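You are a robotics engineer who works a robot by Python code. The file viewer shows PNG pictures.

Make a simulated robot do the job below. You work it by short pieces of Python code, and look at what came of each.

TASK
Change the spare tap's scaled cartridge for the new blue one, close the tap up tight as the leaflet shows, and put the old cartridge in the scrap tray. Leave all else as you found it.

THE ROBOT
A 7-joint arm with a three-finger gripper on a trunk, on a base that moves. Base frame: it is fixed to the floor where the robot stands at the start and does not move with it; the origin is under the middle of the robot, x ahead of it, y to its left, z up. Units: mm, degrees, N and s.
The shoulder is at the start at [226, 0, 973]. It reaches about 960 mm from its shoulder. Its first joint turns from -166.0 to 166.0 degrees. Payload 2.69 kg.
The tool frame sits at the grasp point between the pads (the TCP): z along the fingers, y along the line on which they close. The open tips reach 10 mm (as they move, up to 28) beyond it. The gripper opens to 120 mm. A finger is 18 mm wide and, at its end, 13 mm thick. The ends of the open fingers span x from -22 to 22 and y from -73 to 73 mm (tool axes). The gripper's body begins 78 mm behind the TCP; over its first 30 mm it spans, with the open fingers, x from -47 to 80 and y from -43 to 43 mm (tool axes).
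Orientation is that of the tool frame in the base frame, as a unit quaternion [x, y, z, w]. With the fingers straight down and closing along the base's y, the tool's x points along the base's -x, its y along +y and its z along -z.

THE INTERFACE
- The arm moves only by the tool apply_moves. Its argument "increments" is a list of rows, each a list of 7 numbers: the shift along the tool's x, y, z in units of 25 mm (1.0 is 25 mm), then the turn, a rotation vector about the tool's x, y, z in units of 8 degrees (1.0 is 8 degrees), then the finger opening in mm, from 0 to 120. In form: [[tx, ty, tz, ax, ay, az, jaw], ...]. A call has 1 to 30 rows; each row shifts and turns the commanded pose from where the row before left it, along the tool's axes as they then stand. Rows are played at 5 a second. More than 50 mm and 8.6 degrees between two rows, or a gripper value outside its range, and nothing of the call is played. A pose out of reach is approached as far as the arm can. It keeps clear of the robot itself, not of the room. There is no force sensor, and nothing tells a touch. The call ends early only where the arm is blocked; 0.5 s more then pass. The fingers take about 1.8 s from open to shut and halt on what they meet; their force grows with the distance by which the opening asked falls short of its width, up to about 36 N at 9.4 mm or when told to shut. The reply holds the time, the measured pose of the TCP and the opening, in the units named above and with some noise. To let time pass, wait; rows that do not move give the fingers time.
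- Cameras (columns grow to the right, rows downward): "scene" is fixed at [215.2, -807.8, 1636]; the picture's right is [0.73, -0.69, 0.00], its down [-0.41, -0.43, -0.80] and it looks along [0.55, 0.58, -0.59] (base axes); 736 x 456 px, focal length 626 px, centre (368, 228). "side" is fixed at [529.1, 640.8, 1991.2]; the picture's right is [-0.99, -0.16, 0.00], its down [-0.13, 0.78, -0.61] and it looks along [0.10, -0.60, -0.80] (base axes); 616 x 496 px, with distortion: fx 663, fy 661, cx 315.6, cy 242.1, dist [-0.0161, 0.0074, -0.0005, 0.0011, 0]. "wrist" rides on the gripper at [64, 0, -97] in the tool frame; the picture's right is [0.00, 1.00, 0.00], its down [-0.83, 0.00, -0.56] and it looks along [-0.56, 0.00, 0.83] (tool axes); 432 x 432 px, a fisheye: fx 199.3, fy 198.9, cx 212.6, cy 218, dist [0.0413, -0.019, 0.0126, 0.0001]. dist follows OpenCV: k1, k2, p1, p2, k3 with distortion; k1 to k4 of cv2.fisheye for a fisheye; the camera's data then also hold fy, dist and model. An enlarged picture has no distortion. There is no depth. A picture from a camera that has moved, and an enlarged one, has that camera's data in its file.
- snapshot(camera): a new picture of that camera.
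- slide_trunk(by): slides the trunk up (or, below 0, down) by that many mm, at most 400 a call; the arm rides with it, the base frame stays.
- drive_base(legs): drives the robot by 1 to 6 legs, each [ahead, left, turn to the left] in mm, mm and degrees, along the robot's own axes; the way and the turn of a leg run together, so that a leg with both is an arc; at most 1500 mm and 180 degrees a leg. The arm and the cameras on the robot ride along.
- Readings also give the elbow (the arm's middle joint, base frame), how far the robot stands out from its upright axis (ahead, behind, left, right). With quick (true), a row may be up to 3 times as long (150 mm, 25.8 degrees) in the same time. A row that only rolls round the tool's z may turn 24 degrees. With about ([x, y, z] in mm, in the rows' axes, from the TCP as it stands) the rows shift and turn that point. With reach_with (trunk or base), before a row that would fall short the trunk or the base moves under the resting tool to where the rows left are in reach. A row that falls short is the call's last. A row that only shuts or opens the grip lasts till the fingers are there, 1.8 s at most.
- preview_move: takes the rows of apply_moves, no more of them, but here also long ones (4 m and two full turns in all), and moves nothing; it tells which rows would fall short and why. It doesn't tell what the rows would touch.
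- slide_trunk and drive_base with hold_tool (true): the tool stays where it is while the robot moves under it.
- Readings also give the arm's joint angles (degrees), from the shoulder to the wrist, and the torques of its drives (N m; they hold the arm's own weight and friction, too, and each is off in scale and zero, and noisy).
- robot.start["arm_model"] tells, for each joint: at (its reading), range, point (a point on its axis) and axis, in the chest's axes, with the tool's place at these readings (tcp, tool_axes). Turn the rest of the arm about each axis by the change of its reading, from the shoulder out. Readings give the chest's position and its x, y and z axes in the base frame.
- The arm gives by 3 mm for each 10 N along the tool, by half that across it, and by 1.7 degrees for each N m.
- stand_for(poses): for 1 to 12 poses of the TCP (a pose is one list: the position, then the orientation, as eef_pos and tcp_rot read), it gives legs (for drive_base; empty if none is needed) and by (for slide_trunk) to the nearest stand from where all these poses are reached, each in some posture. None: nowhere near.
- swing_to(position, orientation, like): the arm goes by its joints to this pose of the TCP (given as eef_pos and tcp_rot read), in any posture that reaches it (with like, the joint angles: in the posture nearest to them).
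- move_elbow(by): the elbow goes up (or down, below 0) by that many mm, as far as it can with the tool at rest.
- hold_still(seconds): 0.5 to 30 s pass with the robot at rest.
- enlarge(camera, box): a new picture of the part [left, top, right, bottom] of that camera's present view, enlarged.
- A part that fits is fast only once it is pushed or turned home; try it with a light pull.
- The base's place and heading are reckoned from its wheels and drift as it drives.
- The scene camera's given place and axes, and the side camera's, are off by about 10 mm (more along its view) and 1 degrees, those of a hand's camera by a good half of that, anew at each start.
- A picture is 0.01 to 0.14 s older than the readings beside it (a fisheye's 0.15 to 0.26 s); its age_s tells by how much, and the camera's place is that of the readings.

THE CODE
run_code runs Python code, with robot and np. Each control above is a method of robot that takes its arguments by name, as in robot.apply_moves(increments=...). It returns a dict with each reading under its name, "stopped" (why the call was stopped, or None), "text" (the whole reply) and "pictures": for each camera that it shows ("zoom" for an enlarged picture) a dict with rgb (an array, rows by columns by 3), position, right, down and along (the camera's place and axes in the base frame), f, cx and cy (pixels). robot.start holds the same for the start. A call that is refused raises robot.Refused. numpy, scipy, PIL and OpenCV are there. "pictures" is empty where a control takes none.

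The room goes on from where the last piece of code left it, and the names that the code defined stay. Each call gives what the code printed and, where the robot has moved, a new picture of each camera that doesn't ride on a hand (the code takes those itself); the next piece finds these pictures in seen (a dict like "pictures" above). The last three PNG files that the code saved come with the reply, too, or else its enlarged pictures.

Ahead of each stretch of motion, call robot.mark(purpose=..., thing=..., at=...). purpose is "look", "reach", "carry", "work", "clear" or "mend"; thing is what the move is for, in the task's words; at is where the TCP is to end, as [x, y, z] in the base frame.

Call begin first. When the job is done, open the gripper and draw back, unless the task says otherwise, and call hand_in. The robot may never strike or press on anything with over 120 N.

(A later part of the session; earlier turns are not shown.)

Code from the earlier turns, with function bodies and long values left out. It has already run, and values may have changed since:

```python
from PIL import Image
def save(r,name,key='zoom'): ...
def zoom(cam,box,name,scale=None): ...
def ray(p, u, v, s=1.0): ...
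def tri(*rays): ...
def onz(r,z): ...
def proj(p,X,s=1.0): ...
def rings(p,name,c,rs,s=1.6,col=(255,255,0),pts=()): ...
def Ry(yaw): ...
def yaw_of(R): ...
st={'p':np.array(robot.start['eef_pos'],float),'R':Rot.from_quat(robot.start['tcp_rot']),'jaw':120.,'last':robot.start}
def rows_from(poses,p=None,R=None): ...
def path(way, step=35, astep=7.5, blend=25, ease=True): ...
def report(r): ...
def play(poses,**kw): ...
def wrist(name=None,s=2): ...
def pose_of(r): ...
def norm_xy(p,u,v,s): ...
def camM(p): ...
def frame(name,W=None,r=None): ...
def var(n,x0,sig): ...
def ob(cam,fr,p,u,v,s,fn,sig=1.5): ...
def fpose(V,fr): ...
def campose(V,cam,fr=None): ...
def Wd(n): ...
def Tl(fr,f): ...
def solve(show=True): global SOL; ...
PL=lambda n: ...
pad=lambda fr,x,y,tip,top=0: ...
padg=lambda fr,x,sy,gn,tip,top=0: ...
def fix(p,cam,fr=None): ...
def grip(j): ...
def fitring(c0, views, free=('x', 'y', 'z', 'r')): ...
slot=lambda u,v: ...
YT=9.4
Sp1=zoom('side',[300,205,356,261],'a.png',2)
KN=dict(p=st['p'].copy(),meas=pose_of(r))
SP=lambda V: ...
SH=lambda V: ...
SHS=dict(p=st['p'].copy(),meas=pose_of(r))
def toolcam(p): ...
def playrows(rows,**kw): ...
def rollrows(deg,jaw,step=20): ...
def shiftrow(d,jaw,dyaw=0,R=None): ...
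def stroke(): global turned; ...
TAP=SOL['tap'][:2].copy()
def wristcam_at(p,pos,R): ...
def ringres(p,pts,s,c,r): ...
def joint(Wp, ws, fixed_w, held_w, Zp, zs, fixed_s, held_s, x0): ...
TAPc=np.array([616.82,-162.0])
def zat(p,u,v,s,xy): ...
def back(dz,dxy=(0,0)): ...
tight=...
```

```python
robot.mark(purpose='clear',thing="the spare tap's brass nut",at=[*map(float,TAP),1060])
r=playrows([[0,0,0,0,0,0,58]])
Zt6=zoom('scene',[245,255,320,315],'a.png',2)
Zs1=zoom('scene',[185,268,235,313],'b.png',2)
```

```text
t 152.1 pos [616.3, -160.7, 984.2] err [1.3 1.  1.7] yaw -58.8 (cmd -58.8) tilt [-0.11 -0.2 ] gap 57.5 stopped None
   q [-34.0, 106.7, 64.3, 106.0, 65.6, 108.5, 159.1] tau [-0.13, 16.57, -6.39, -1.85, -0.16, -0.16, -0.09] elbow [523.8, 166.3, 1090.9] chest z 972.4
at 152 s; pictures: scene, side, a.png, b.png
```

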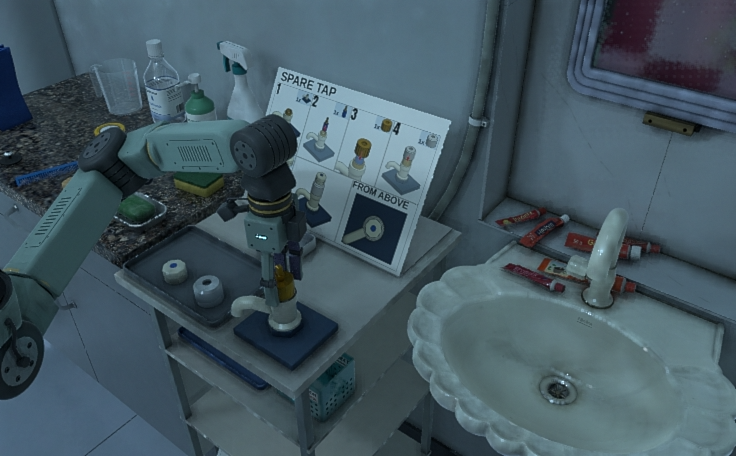

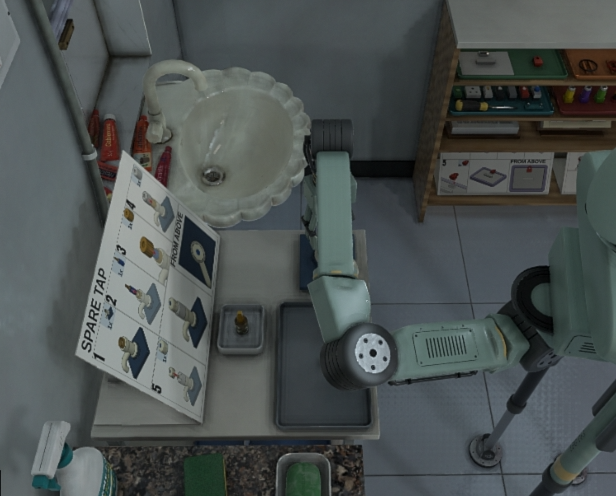

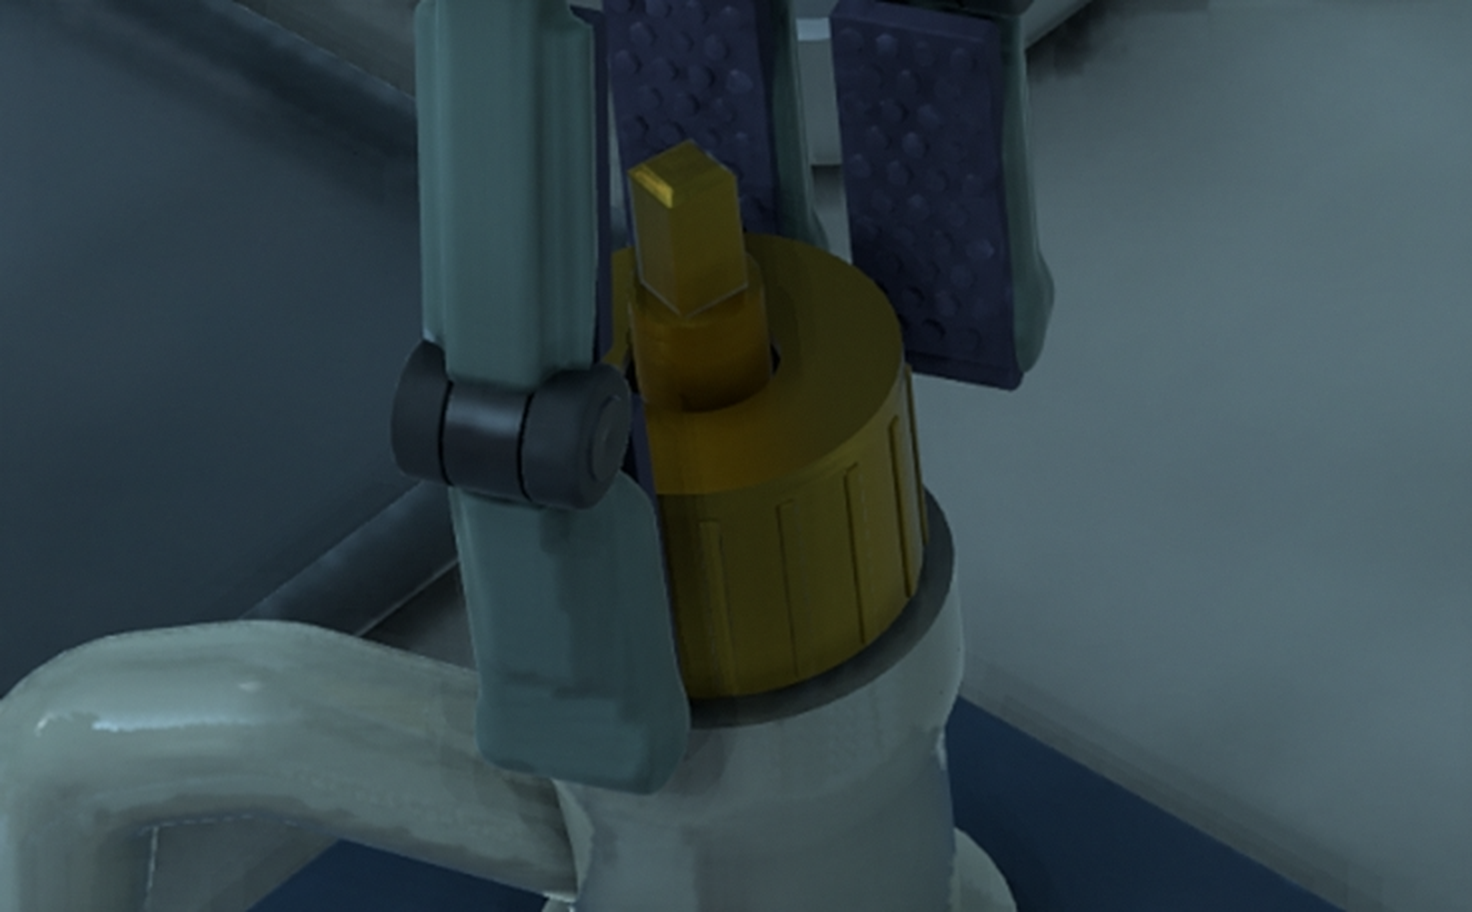

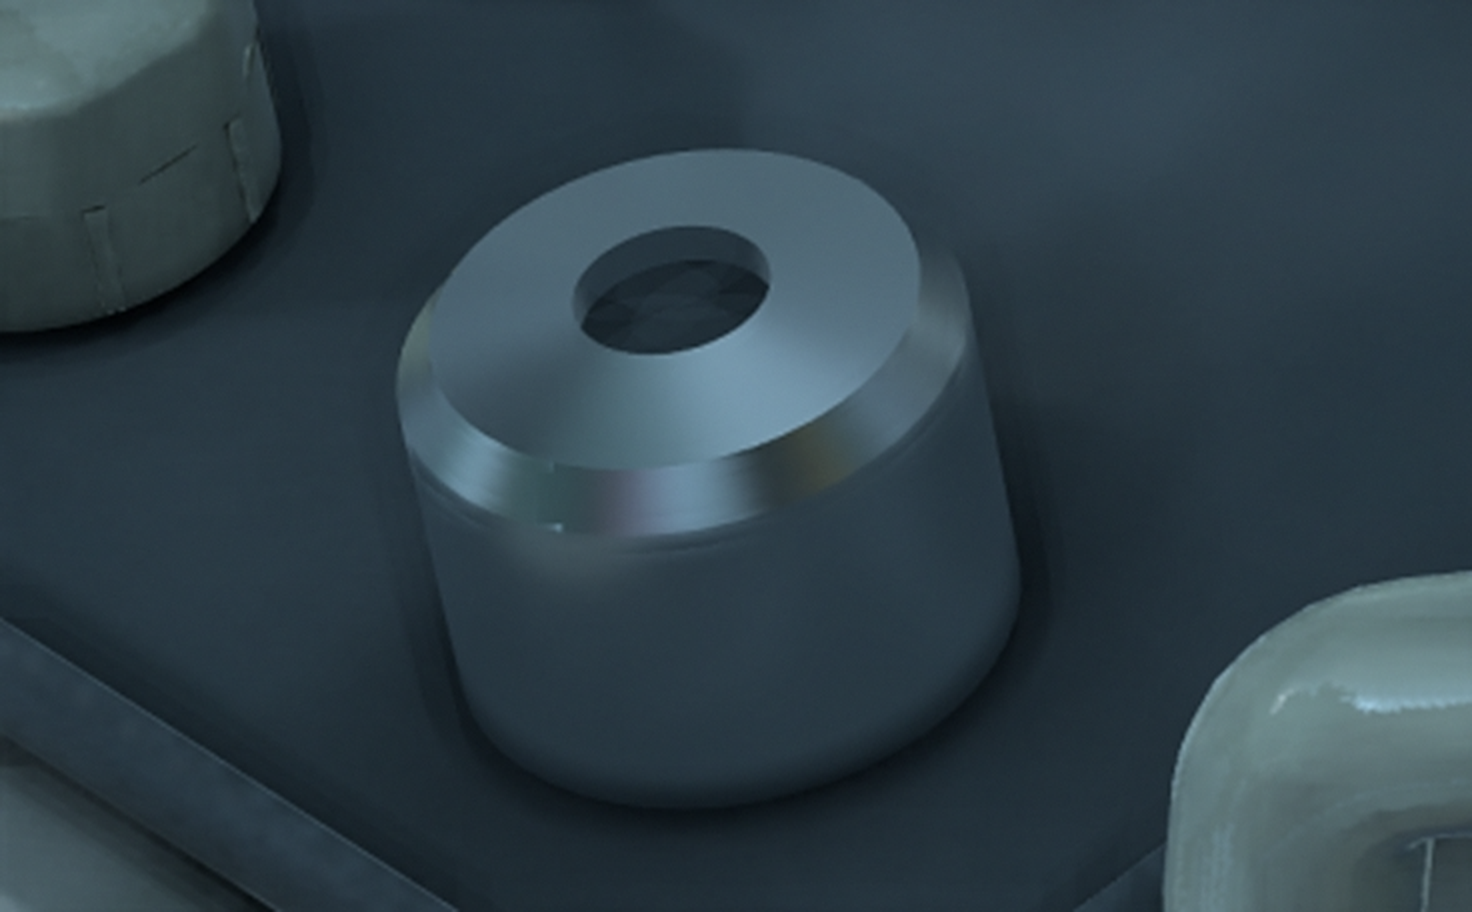

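```python
X=onz(ray(fix(Zs1,'scene'),672,290,2),901.1); print(X,SHS['p'])
SPK=SHS['p'][:2].copy()
robot.mark(purpose='reach',thing="the spare tap's shroud",at=[*map(float,X[:2]),895])
c0=st['p'][:2].copy()
pp=path([([*c0,1065],-42,62),([*SPK,1010],YT,66),([*SPK,895],YT,64)],step=32,astep=8.3,blend=28)
r=play(pp)
Wa=zoom('wrist',[130,125,300,295],'a.png',2.2)
Sq2=zoom('scene',[245,255,320,315],'b.png',2)
Sq1=zoom('side',[310,208,346,240],'c.png',2)
```

```text
[566.2  -2.4 901.1] [565.1    -2.888 896.3  ]
t 155.3 pos [566.7, -2.7, 894.9] err [ 1.6  0.2 -0.1] yaw 9.2 (cmd 9.4) tilt [ 0.12 -0.11] gap 64.7 stopped None
   q [-68.0, 105.5, 69.2, 128.7, 65.0, 95.7, 105.9] tau [-0.93, 13.65, -6.06, -2.45, -0.16, -0.18, -0.08] elbow [384.5, 304.9, 1078.6] chest z 972.3
at 155 s; pictures: scene, side, a.png, b.png, c.png
```

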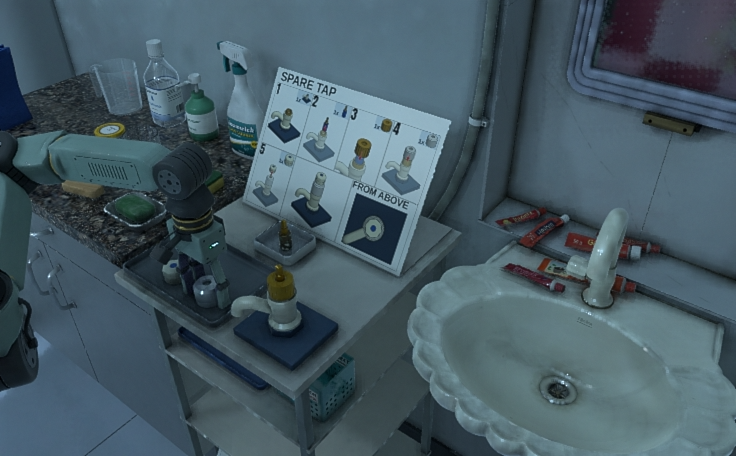

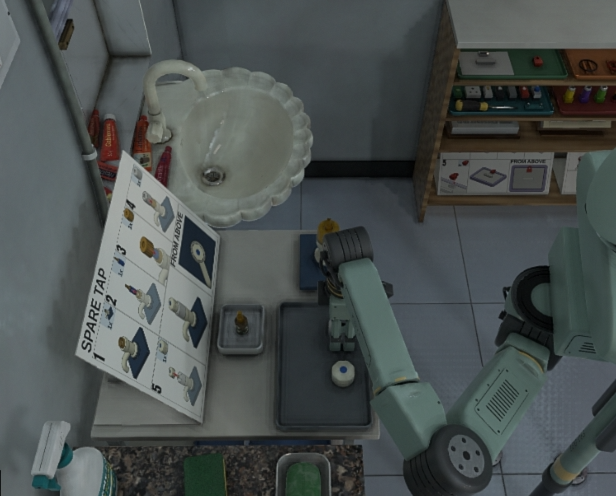

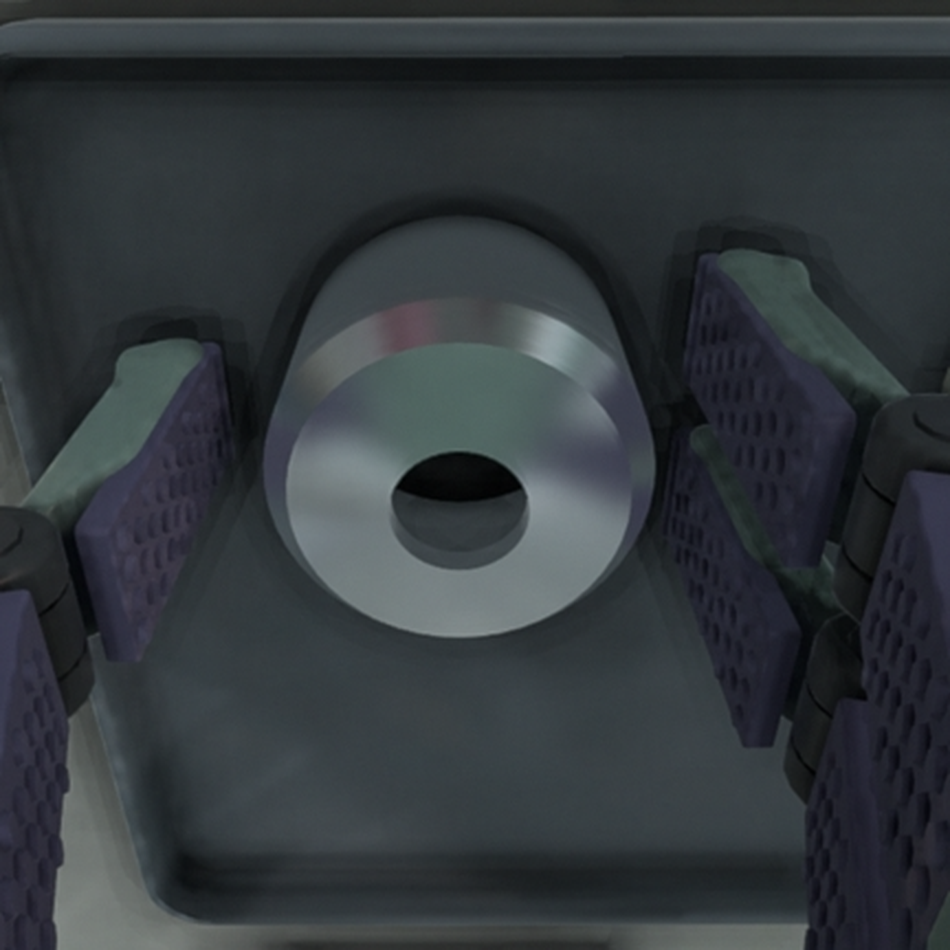

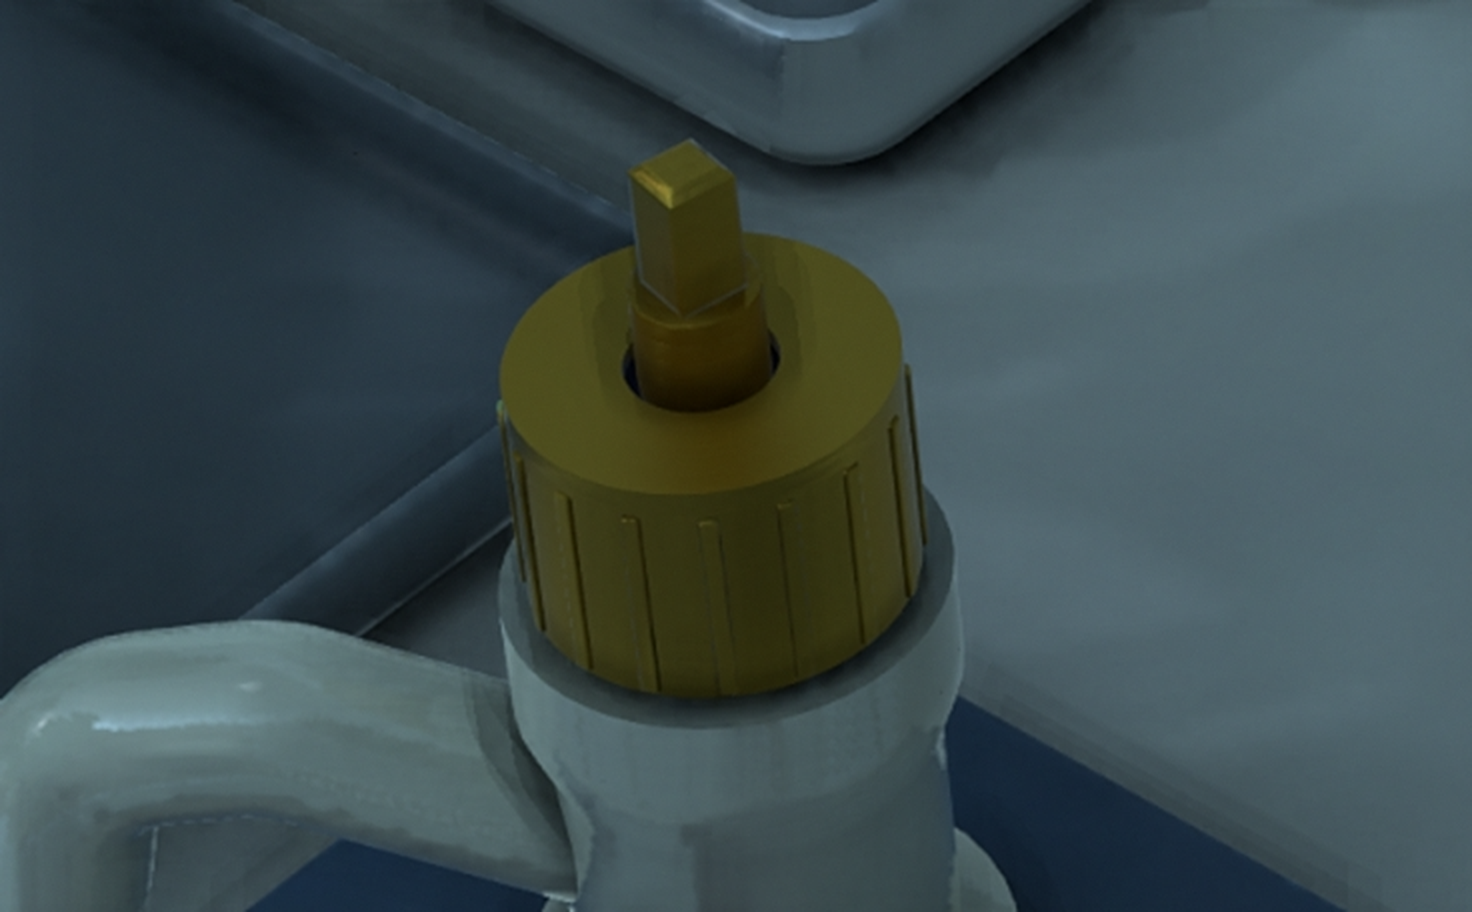

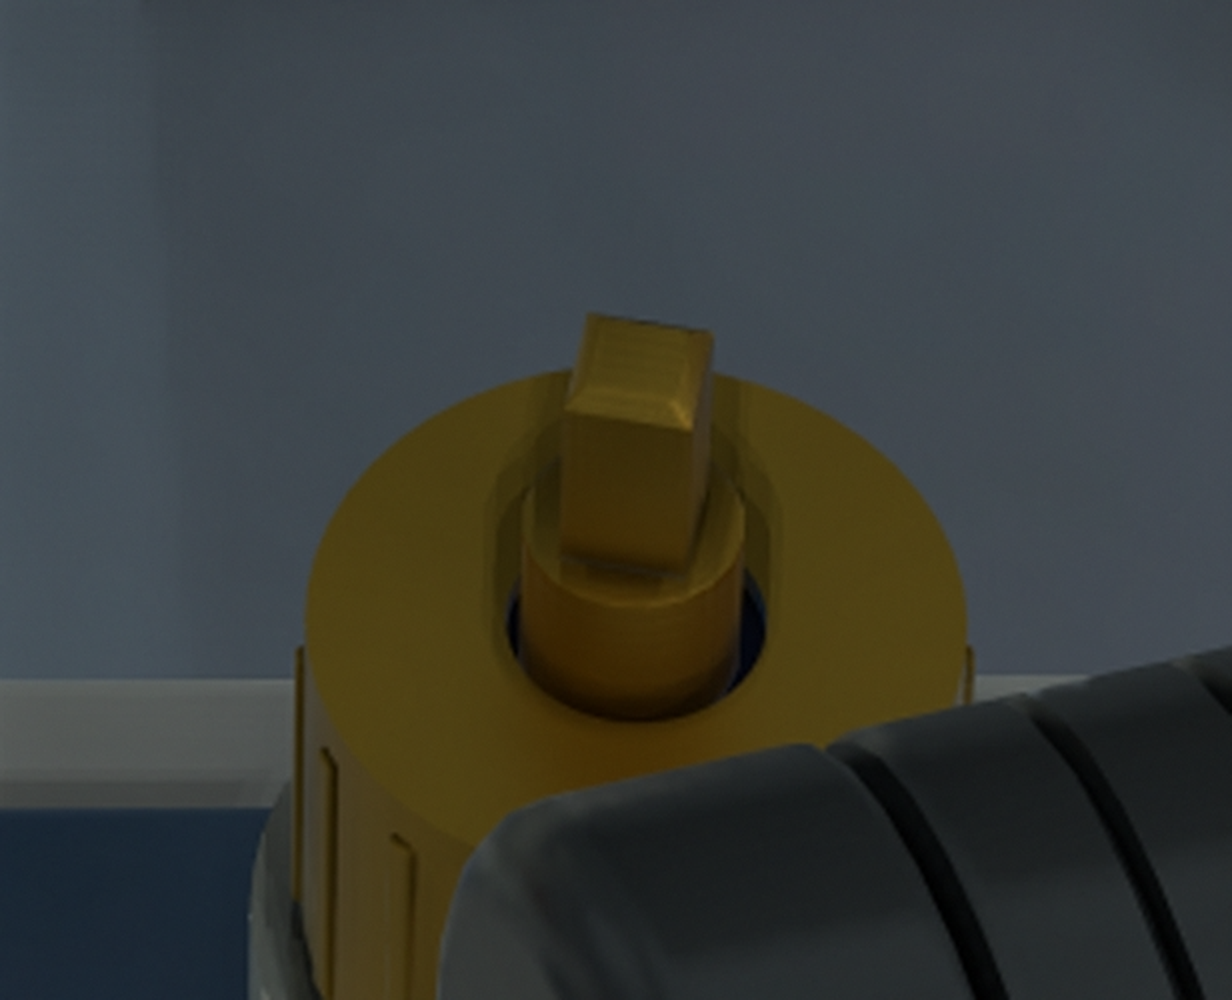

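```python
q=fix(Sq1,'side'); P=[onz(ray(q,u,v,2),1004.5)[:2] for u,v in [(588,315),(714,333),(695,428),(565,408)]]
def ray_z(p,u,v,s,z):
    o,d=ray(p,u,v,s); return (o+d*(z-o[2])/d[2])[:2]
P=[ray_z(q,u,v,2,1004.5) for u,v in [(588,315),(714,333),(695,428),(565,408)]]
ang=[(np.degrees(np.arctan2(*(P[(i+1)%4]-P[i])[::-1]))+45)%90-45 for i in range(4)]; print(np.mean(P,0),np.round(ang,1),np.mean(ang),[np.linalg.norm(P[(i+1)%4]-P[i]).round(1) for i in range(4)])
q=fix(Sp1,'side'); P=[ray_z(q,u,v,2,1004.5) for u,v in [(594,237),(669,236),(671,293),(593,294)]]
ang0=[(np.degrees(np.arctan2(*(P[(i+1)%4]-P[i])[::-1]))+45)%90-45 for i in range(4)]; print(np.mean(P,0),np.round(ang0,1),np.mean(ang0))
r=grip(36)
Wg=zoom('wrist',[130,125,300,295],'c.png',2.2)
robot.mark(purpose='carry',thing="the spare tap's shroud",at=[*map(float,TAP),983])
SX=np.array([615.1,-161.7])
pp=path([([*SPK,985],YT,36),([*SX,1090],YT,36),([*SX,1023],YT,36)],step=32,blend=30)+[(np.array([*SX,1022]),Ry(YT),36)]
print([p[0].round(0).tolist() for p in pp])
r=play(pp)
Wa=zoom('wrist',[130,125,300,295],'a.png',2.2)
Za=zoom('scene',[245,240,320,300],'b.png',2)
```

```text
[ 616.96774803 -161.62994813] [-1.2 -0.5 -1.9 -2.3] -1.4499741350081976 [np.float64(7.9), np.float64(7.6), np.float64(8.1), np.float64(7.5)]
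[ 616.83443044 -161.83177289] [10.3  9.9 10.2  7.8] 9.555961296238769
t 156.3 pos [566.5, -3.2, 896.5] err [ 1.4 -0.3  1.5] yaw 9.2 (cmd 9.4) tilt [ 0.12 -0.11] gap 47.7 stopped None
   q [-68.0, 105.5, 69.0, 128.6, 64.8, 95.8, 105.9] tau [-0.32, 13.82, -5.47, -2.37, -0.22, -0.14, -0.11] elbow [384.5, 304.9, 1078.6] chest z 972.4
[[565.0, -3.0, 912.0], [565.0, -3.0, 943.0], [566.0, -6.0, 974.0], [572.0, -24.0, 999.0], [580.0, -49.0, 1015.0], [588.0, -74.0, 1032.0], [595.0, -99.0, 1049.0], [603.0, -125.0, 1065.0], [612.0, -151.0, 1080.0], [615.0, -162.0, 1054.0], [615.0, -162.0, 1032.0], [615.0, -162.0, 1023.0], [615.0, -162.0, 1022.0]]
t 159.3 pos [615.8, -162.7, 1023.2] err [ 0.7 -1.   1.2] yaw 9.2 (cmd 9.4) tilt [ 0.12 -0.11] gap 47.7 stopped None
   q [-36.5, 116.6, 66.3, 101.8, 58.1, 105.0, 95.6] tau [-1.02, 15.08, -5.93, -2.76, -0.06, -0.23, -0.07] elbow [496.4, 161.5, 1146.0] chest z 973.2
at 159 s; pictures: scene, side, c.png, a.png, b.png
```

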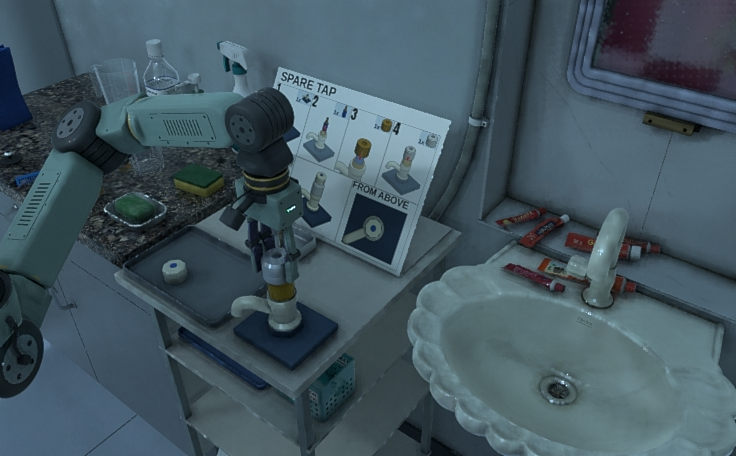

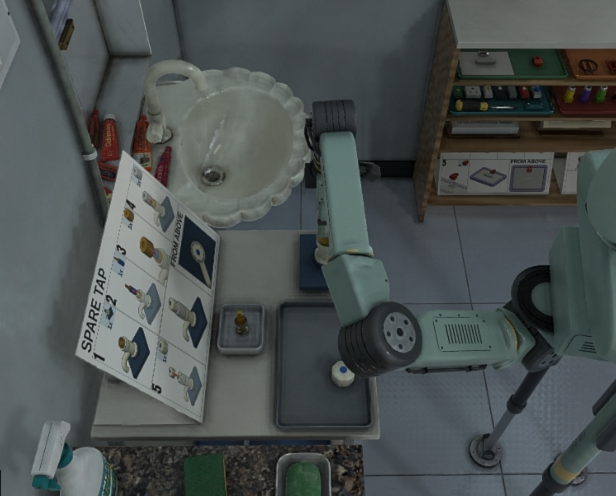

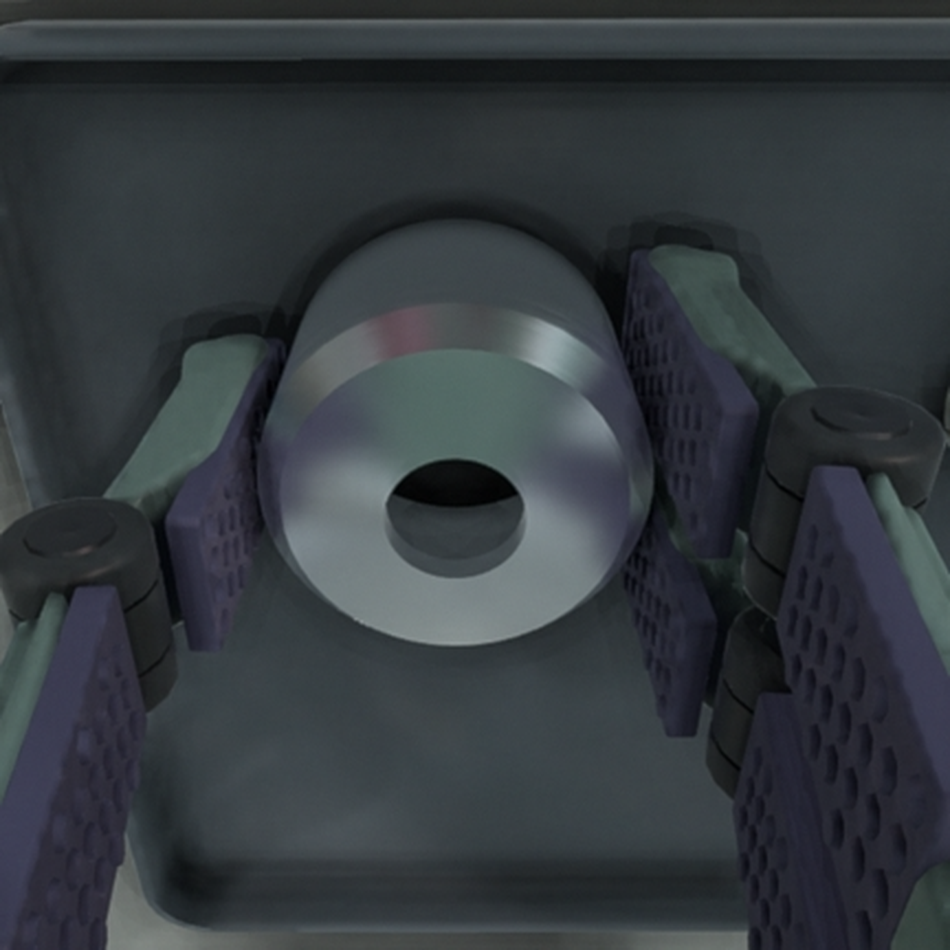

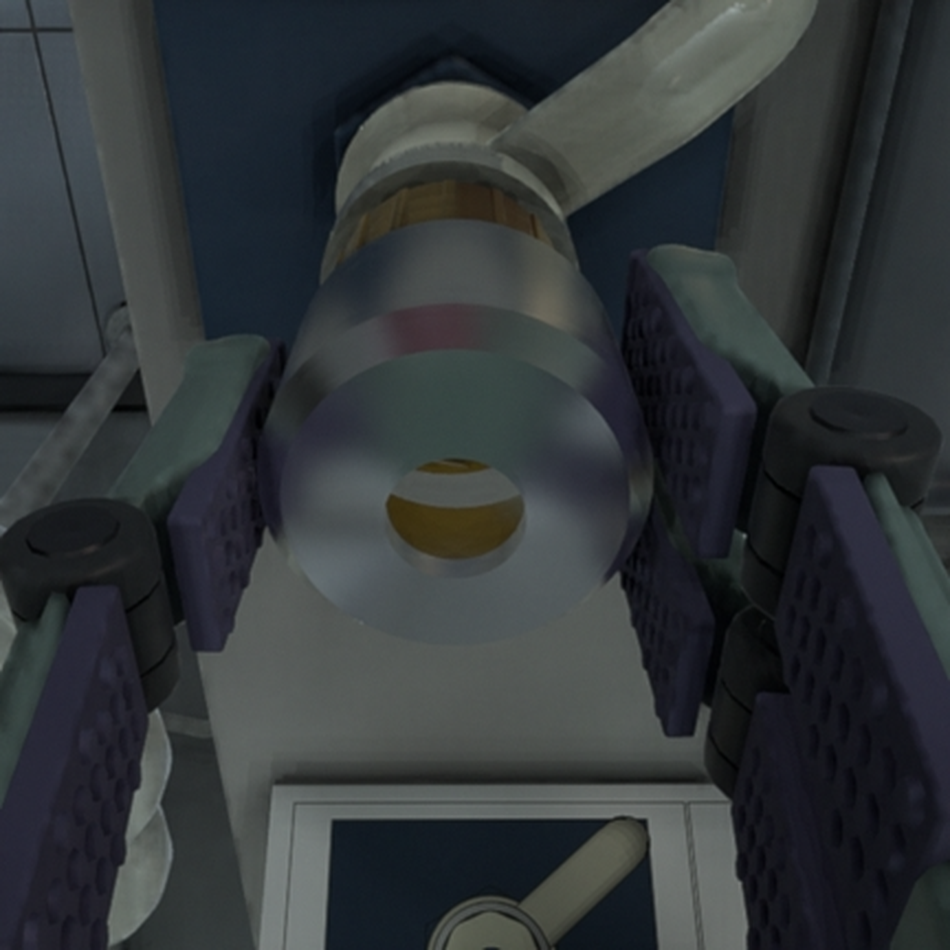

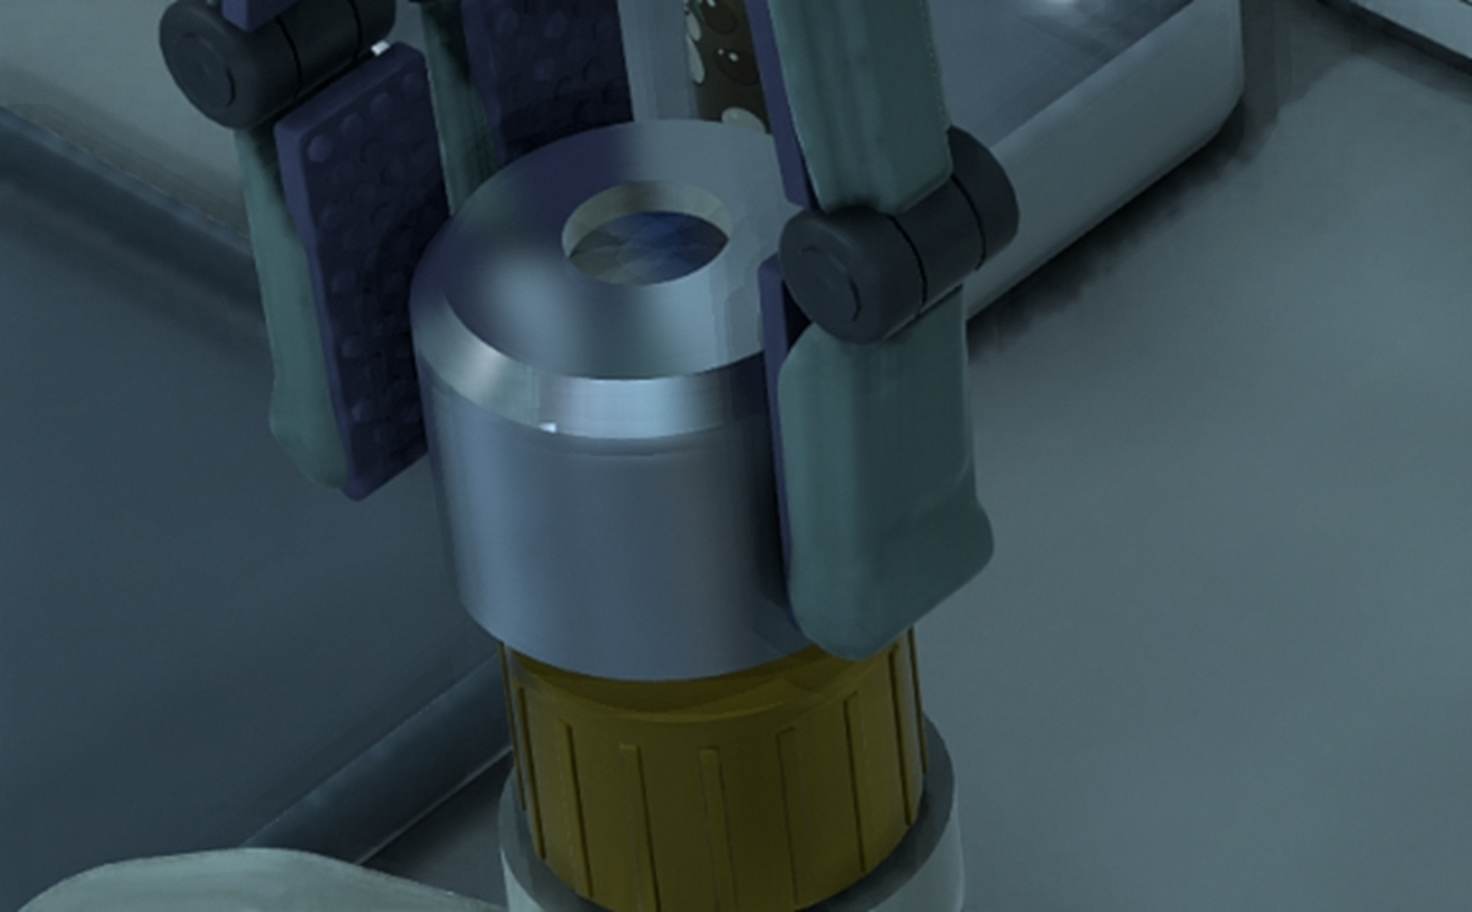

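```python
x=joint(Wa,2.2,[([(328,245),(375,185),(450,161),(525,187),(568,245)],950.3,24.0)],
  [([(281,495),(332,394),(455,349),(582,397),(630,497),(577,605),(456,645),(333,605)],0,20.87),([(386,512),(455,458),(525,512),(456,578)],2.1,8.49)],
  Za,2,[],[([(562,243),(640,285),(731,225),(655,181)],2.1,8.49),([(441,265),(520,360),(630,380),(750,356),(670,120)],0,20.87),([(466,605),(560,670),(660,680),(770,660)],-36.5,24.7)],[*TAPc,1025])
```

```text
tcp [ 614.65 -161.49 1023.81] held [ 616.3  -160.9  1024.59] offset [-0.52  1.1 ] res [ 0.27 -0.33 -0.12  0.24 -0.05 -0.48  0.05 -0.01  0.17  0.    0.12  0.22
 -0.07  0.25 -0.19  0.15 -0.15 -0.2   0.06  0.07 -0.05 -0.34 -0.02 -0.2
  0.02  0.24 -0.04 -0.35  0.16 -0.25 -0.4 ]
at 159 s; pictures: none, as the robot has not moved
```

```python
SX2=SX+np.array([0.6,-0.9])
r=play([(np.array([*SX2,z]),Ry(YT),36) for z in (1019,1015,1011,1005,998,992,987,984,982)])
Wa=zoom('wrist',[130,125,300,295],'a.png',2.2)
Za=zoom('scene',[245,255,320,315],'b.png',2)
```

```text
t 161.4 pos [616.4, -163.4, 984.8] err [ 0.7 -0.8  2.8] yaw 9.2 (cmd 9.4) tilt [ 0.12 -0.11] gap 47.7 stopped None
   q [-37.0, 113.7, 69.0, 106.0, 61.0, 101.7, 94.3] tau [0.48, 15.0, -5.39, -2.46, -0.23, -0.49, -0.08] elbow [505.0, 168.9, 1129.1] chest z 973.4
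at 161 s; pictures: scene, side, a.png, b.png
```

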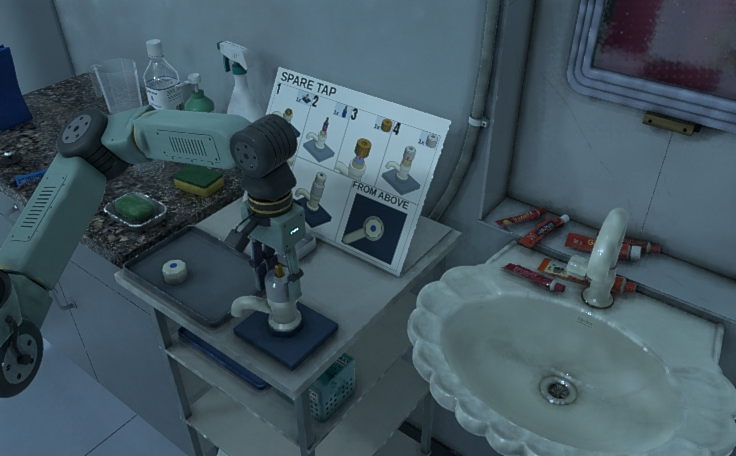

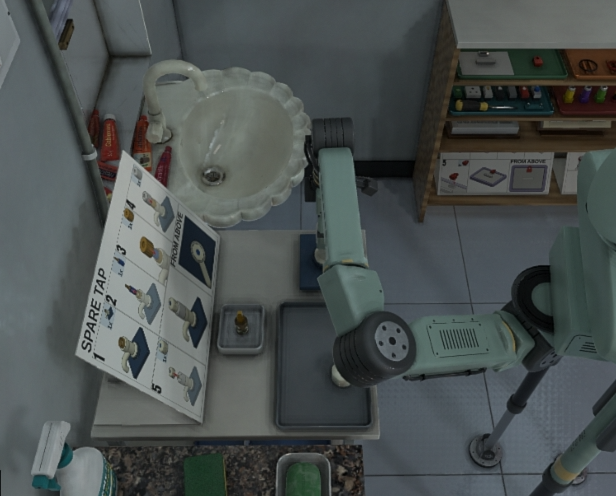

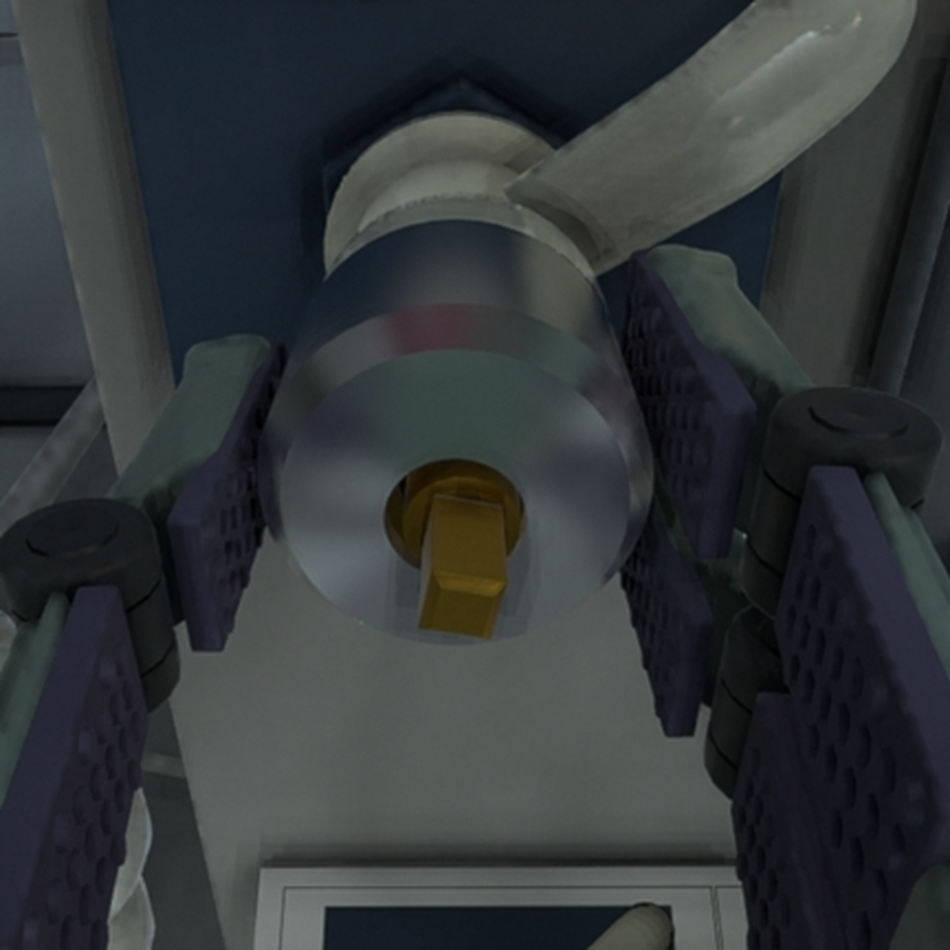

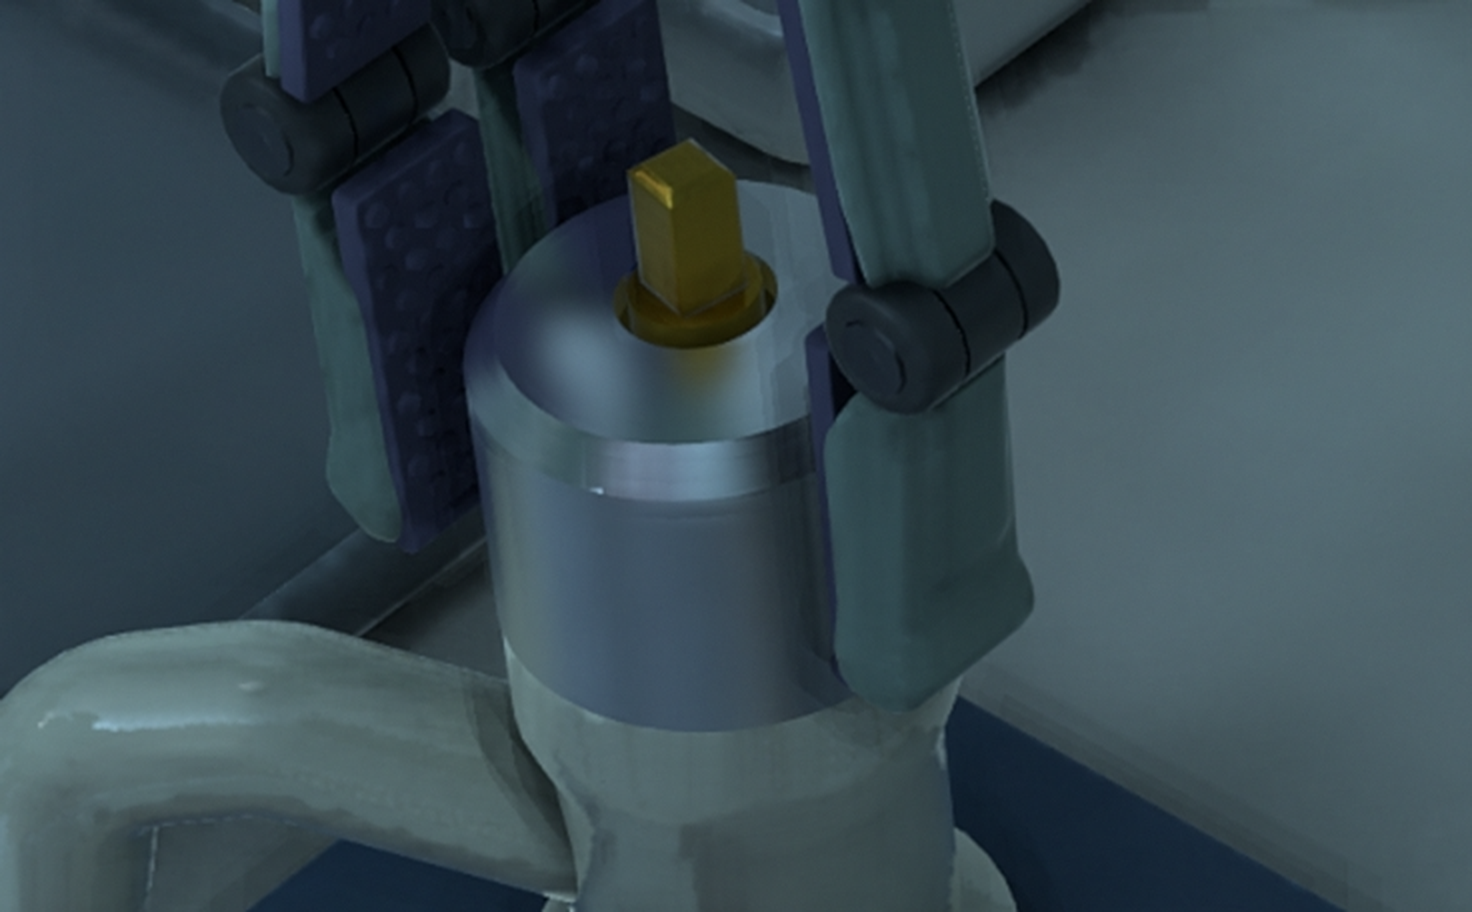

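```python
r=play([(np.array([*SX2,980]),Ry(YT),36),(np.array([*SX2,979]),Ry(YT),36),(np.array([*SX2,983]),Ry(YT),36)])
robot.mark(purpose='clear',thing="the spare tap's shroud",at=[*map(float,TAP),1060])
r=grip(66)
Zk1=zoom('scene',[152,250,197,292],'c.png',2)
KP=KN['p'][:2]+np.array([0.0,0.6])
robot.mark(purpose='reach',thing="the spare tap's knob",at=[*map(float,KP),893])
pp=path([([*SX2,1068],YT,64),([*KP,1005],YT,58),([*KP,894],YT,57)],step=34,blend=30)+[(np.array([*KP,893.3]),Ry(YT),57)]
r=play(pp)
Wa=zoom('wrist',[130,125,300,295],'a.png',2.2)
Sq2=zoom('scene',[245,255,320,315],'b.png',2)
Sq1=zoom('side',[310,208,346,240],'c.png',2)
```

```text
t 162.2 pos [616.4, -163.5, 984.8] err [ 0.7 -0.9  1.8] yaw 9.2 (cmd 9.4) tilt [0.11 0.01] gap 47.7 stopped None
   q [-37.0, 113.7, 69.0, 106.0, 60.9, 101.8, 94.3] tau [-0.24, 15.89, -6.17, -2.79, 0.27, -0.82, -0.11] elbow [505.0, 168.9, 1129.1] chest z 973.2
t 163.0 pos [616.8, -162.9, 984.3] err [ 1.1 -0.3  1.3] yaw 9.2 (cmd 9.4) tilt [0.11 0.01] gap 65.9 stopped None
   q [-36.9, 113.7, 69.1, 106.0, 61.0, 101.7, 94.3] tau [-0.4, 15.65, -6.36, -2.62, -0.21, -0.15, -0.11] elbow [505.0, 168.9, 1129.1] chest z 973.2
t 166.5 pos [549.8, 88.6, 895.4] err [ 2.  -1.6  2.1] yaw 9.8 (cmd 9.4) tilt [0.11 0.01] gap 57.9 stopped None
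   q [-83.3, 102.5, 67.7, 129.6, 66.0, 98.4, 119.7] tau [-0.85, 13.56, -5.88, -1.94, -0.07, -0.15, -0.08] elbow [296.9, 343.3, 1061.9] chest z 973.9
at 167 s; pictures: scene, side, a.png, b.png, c.png
```

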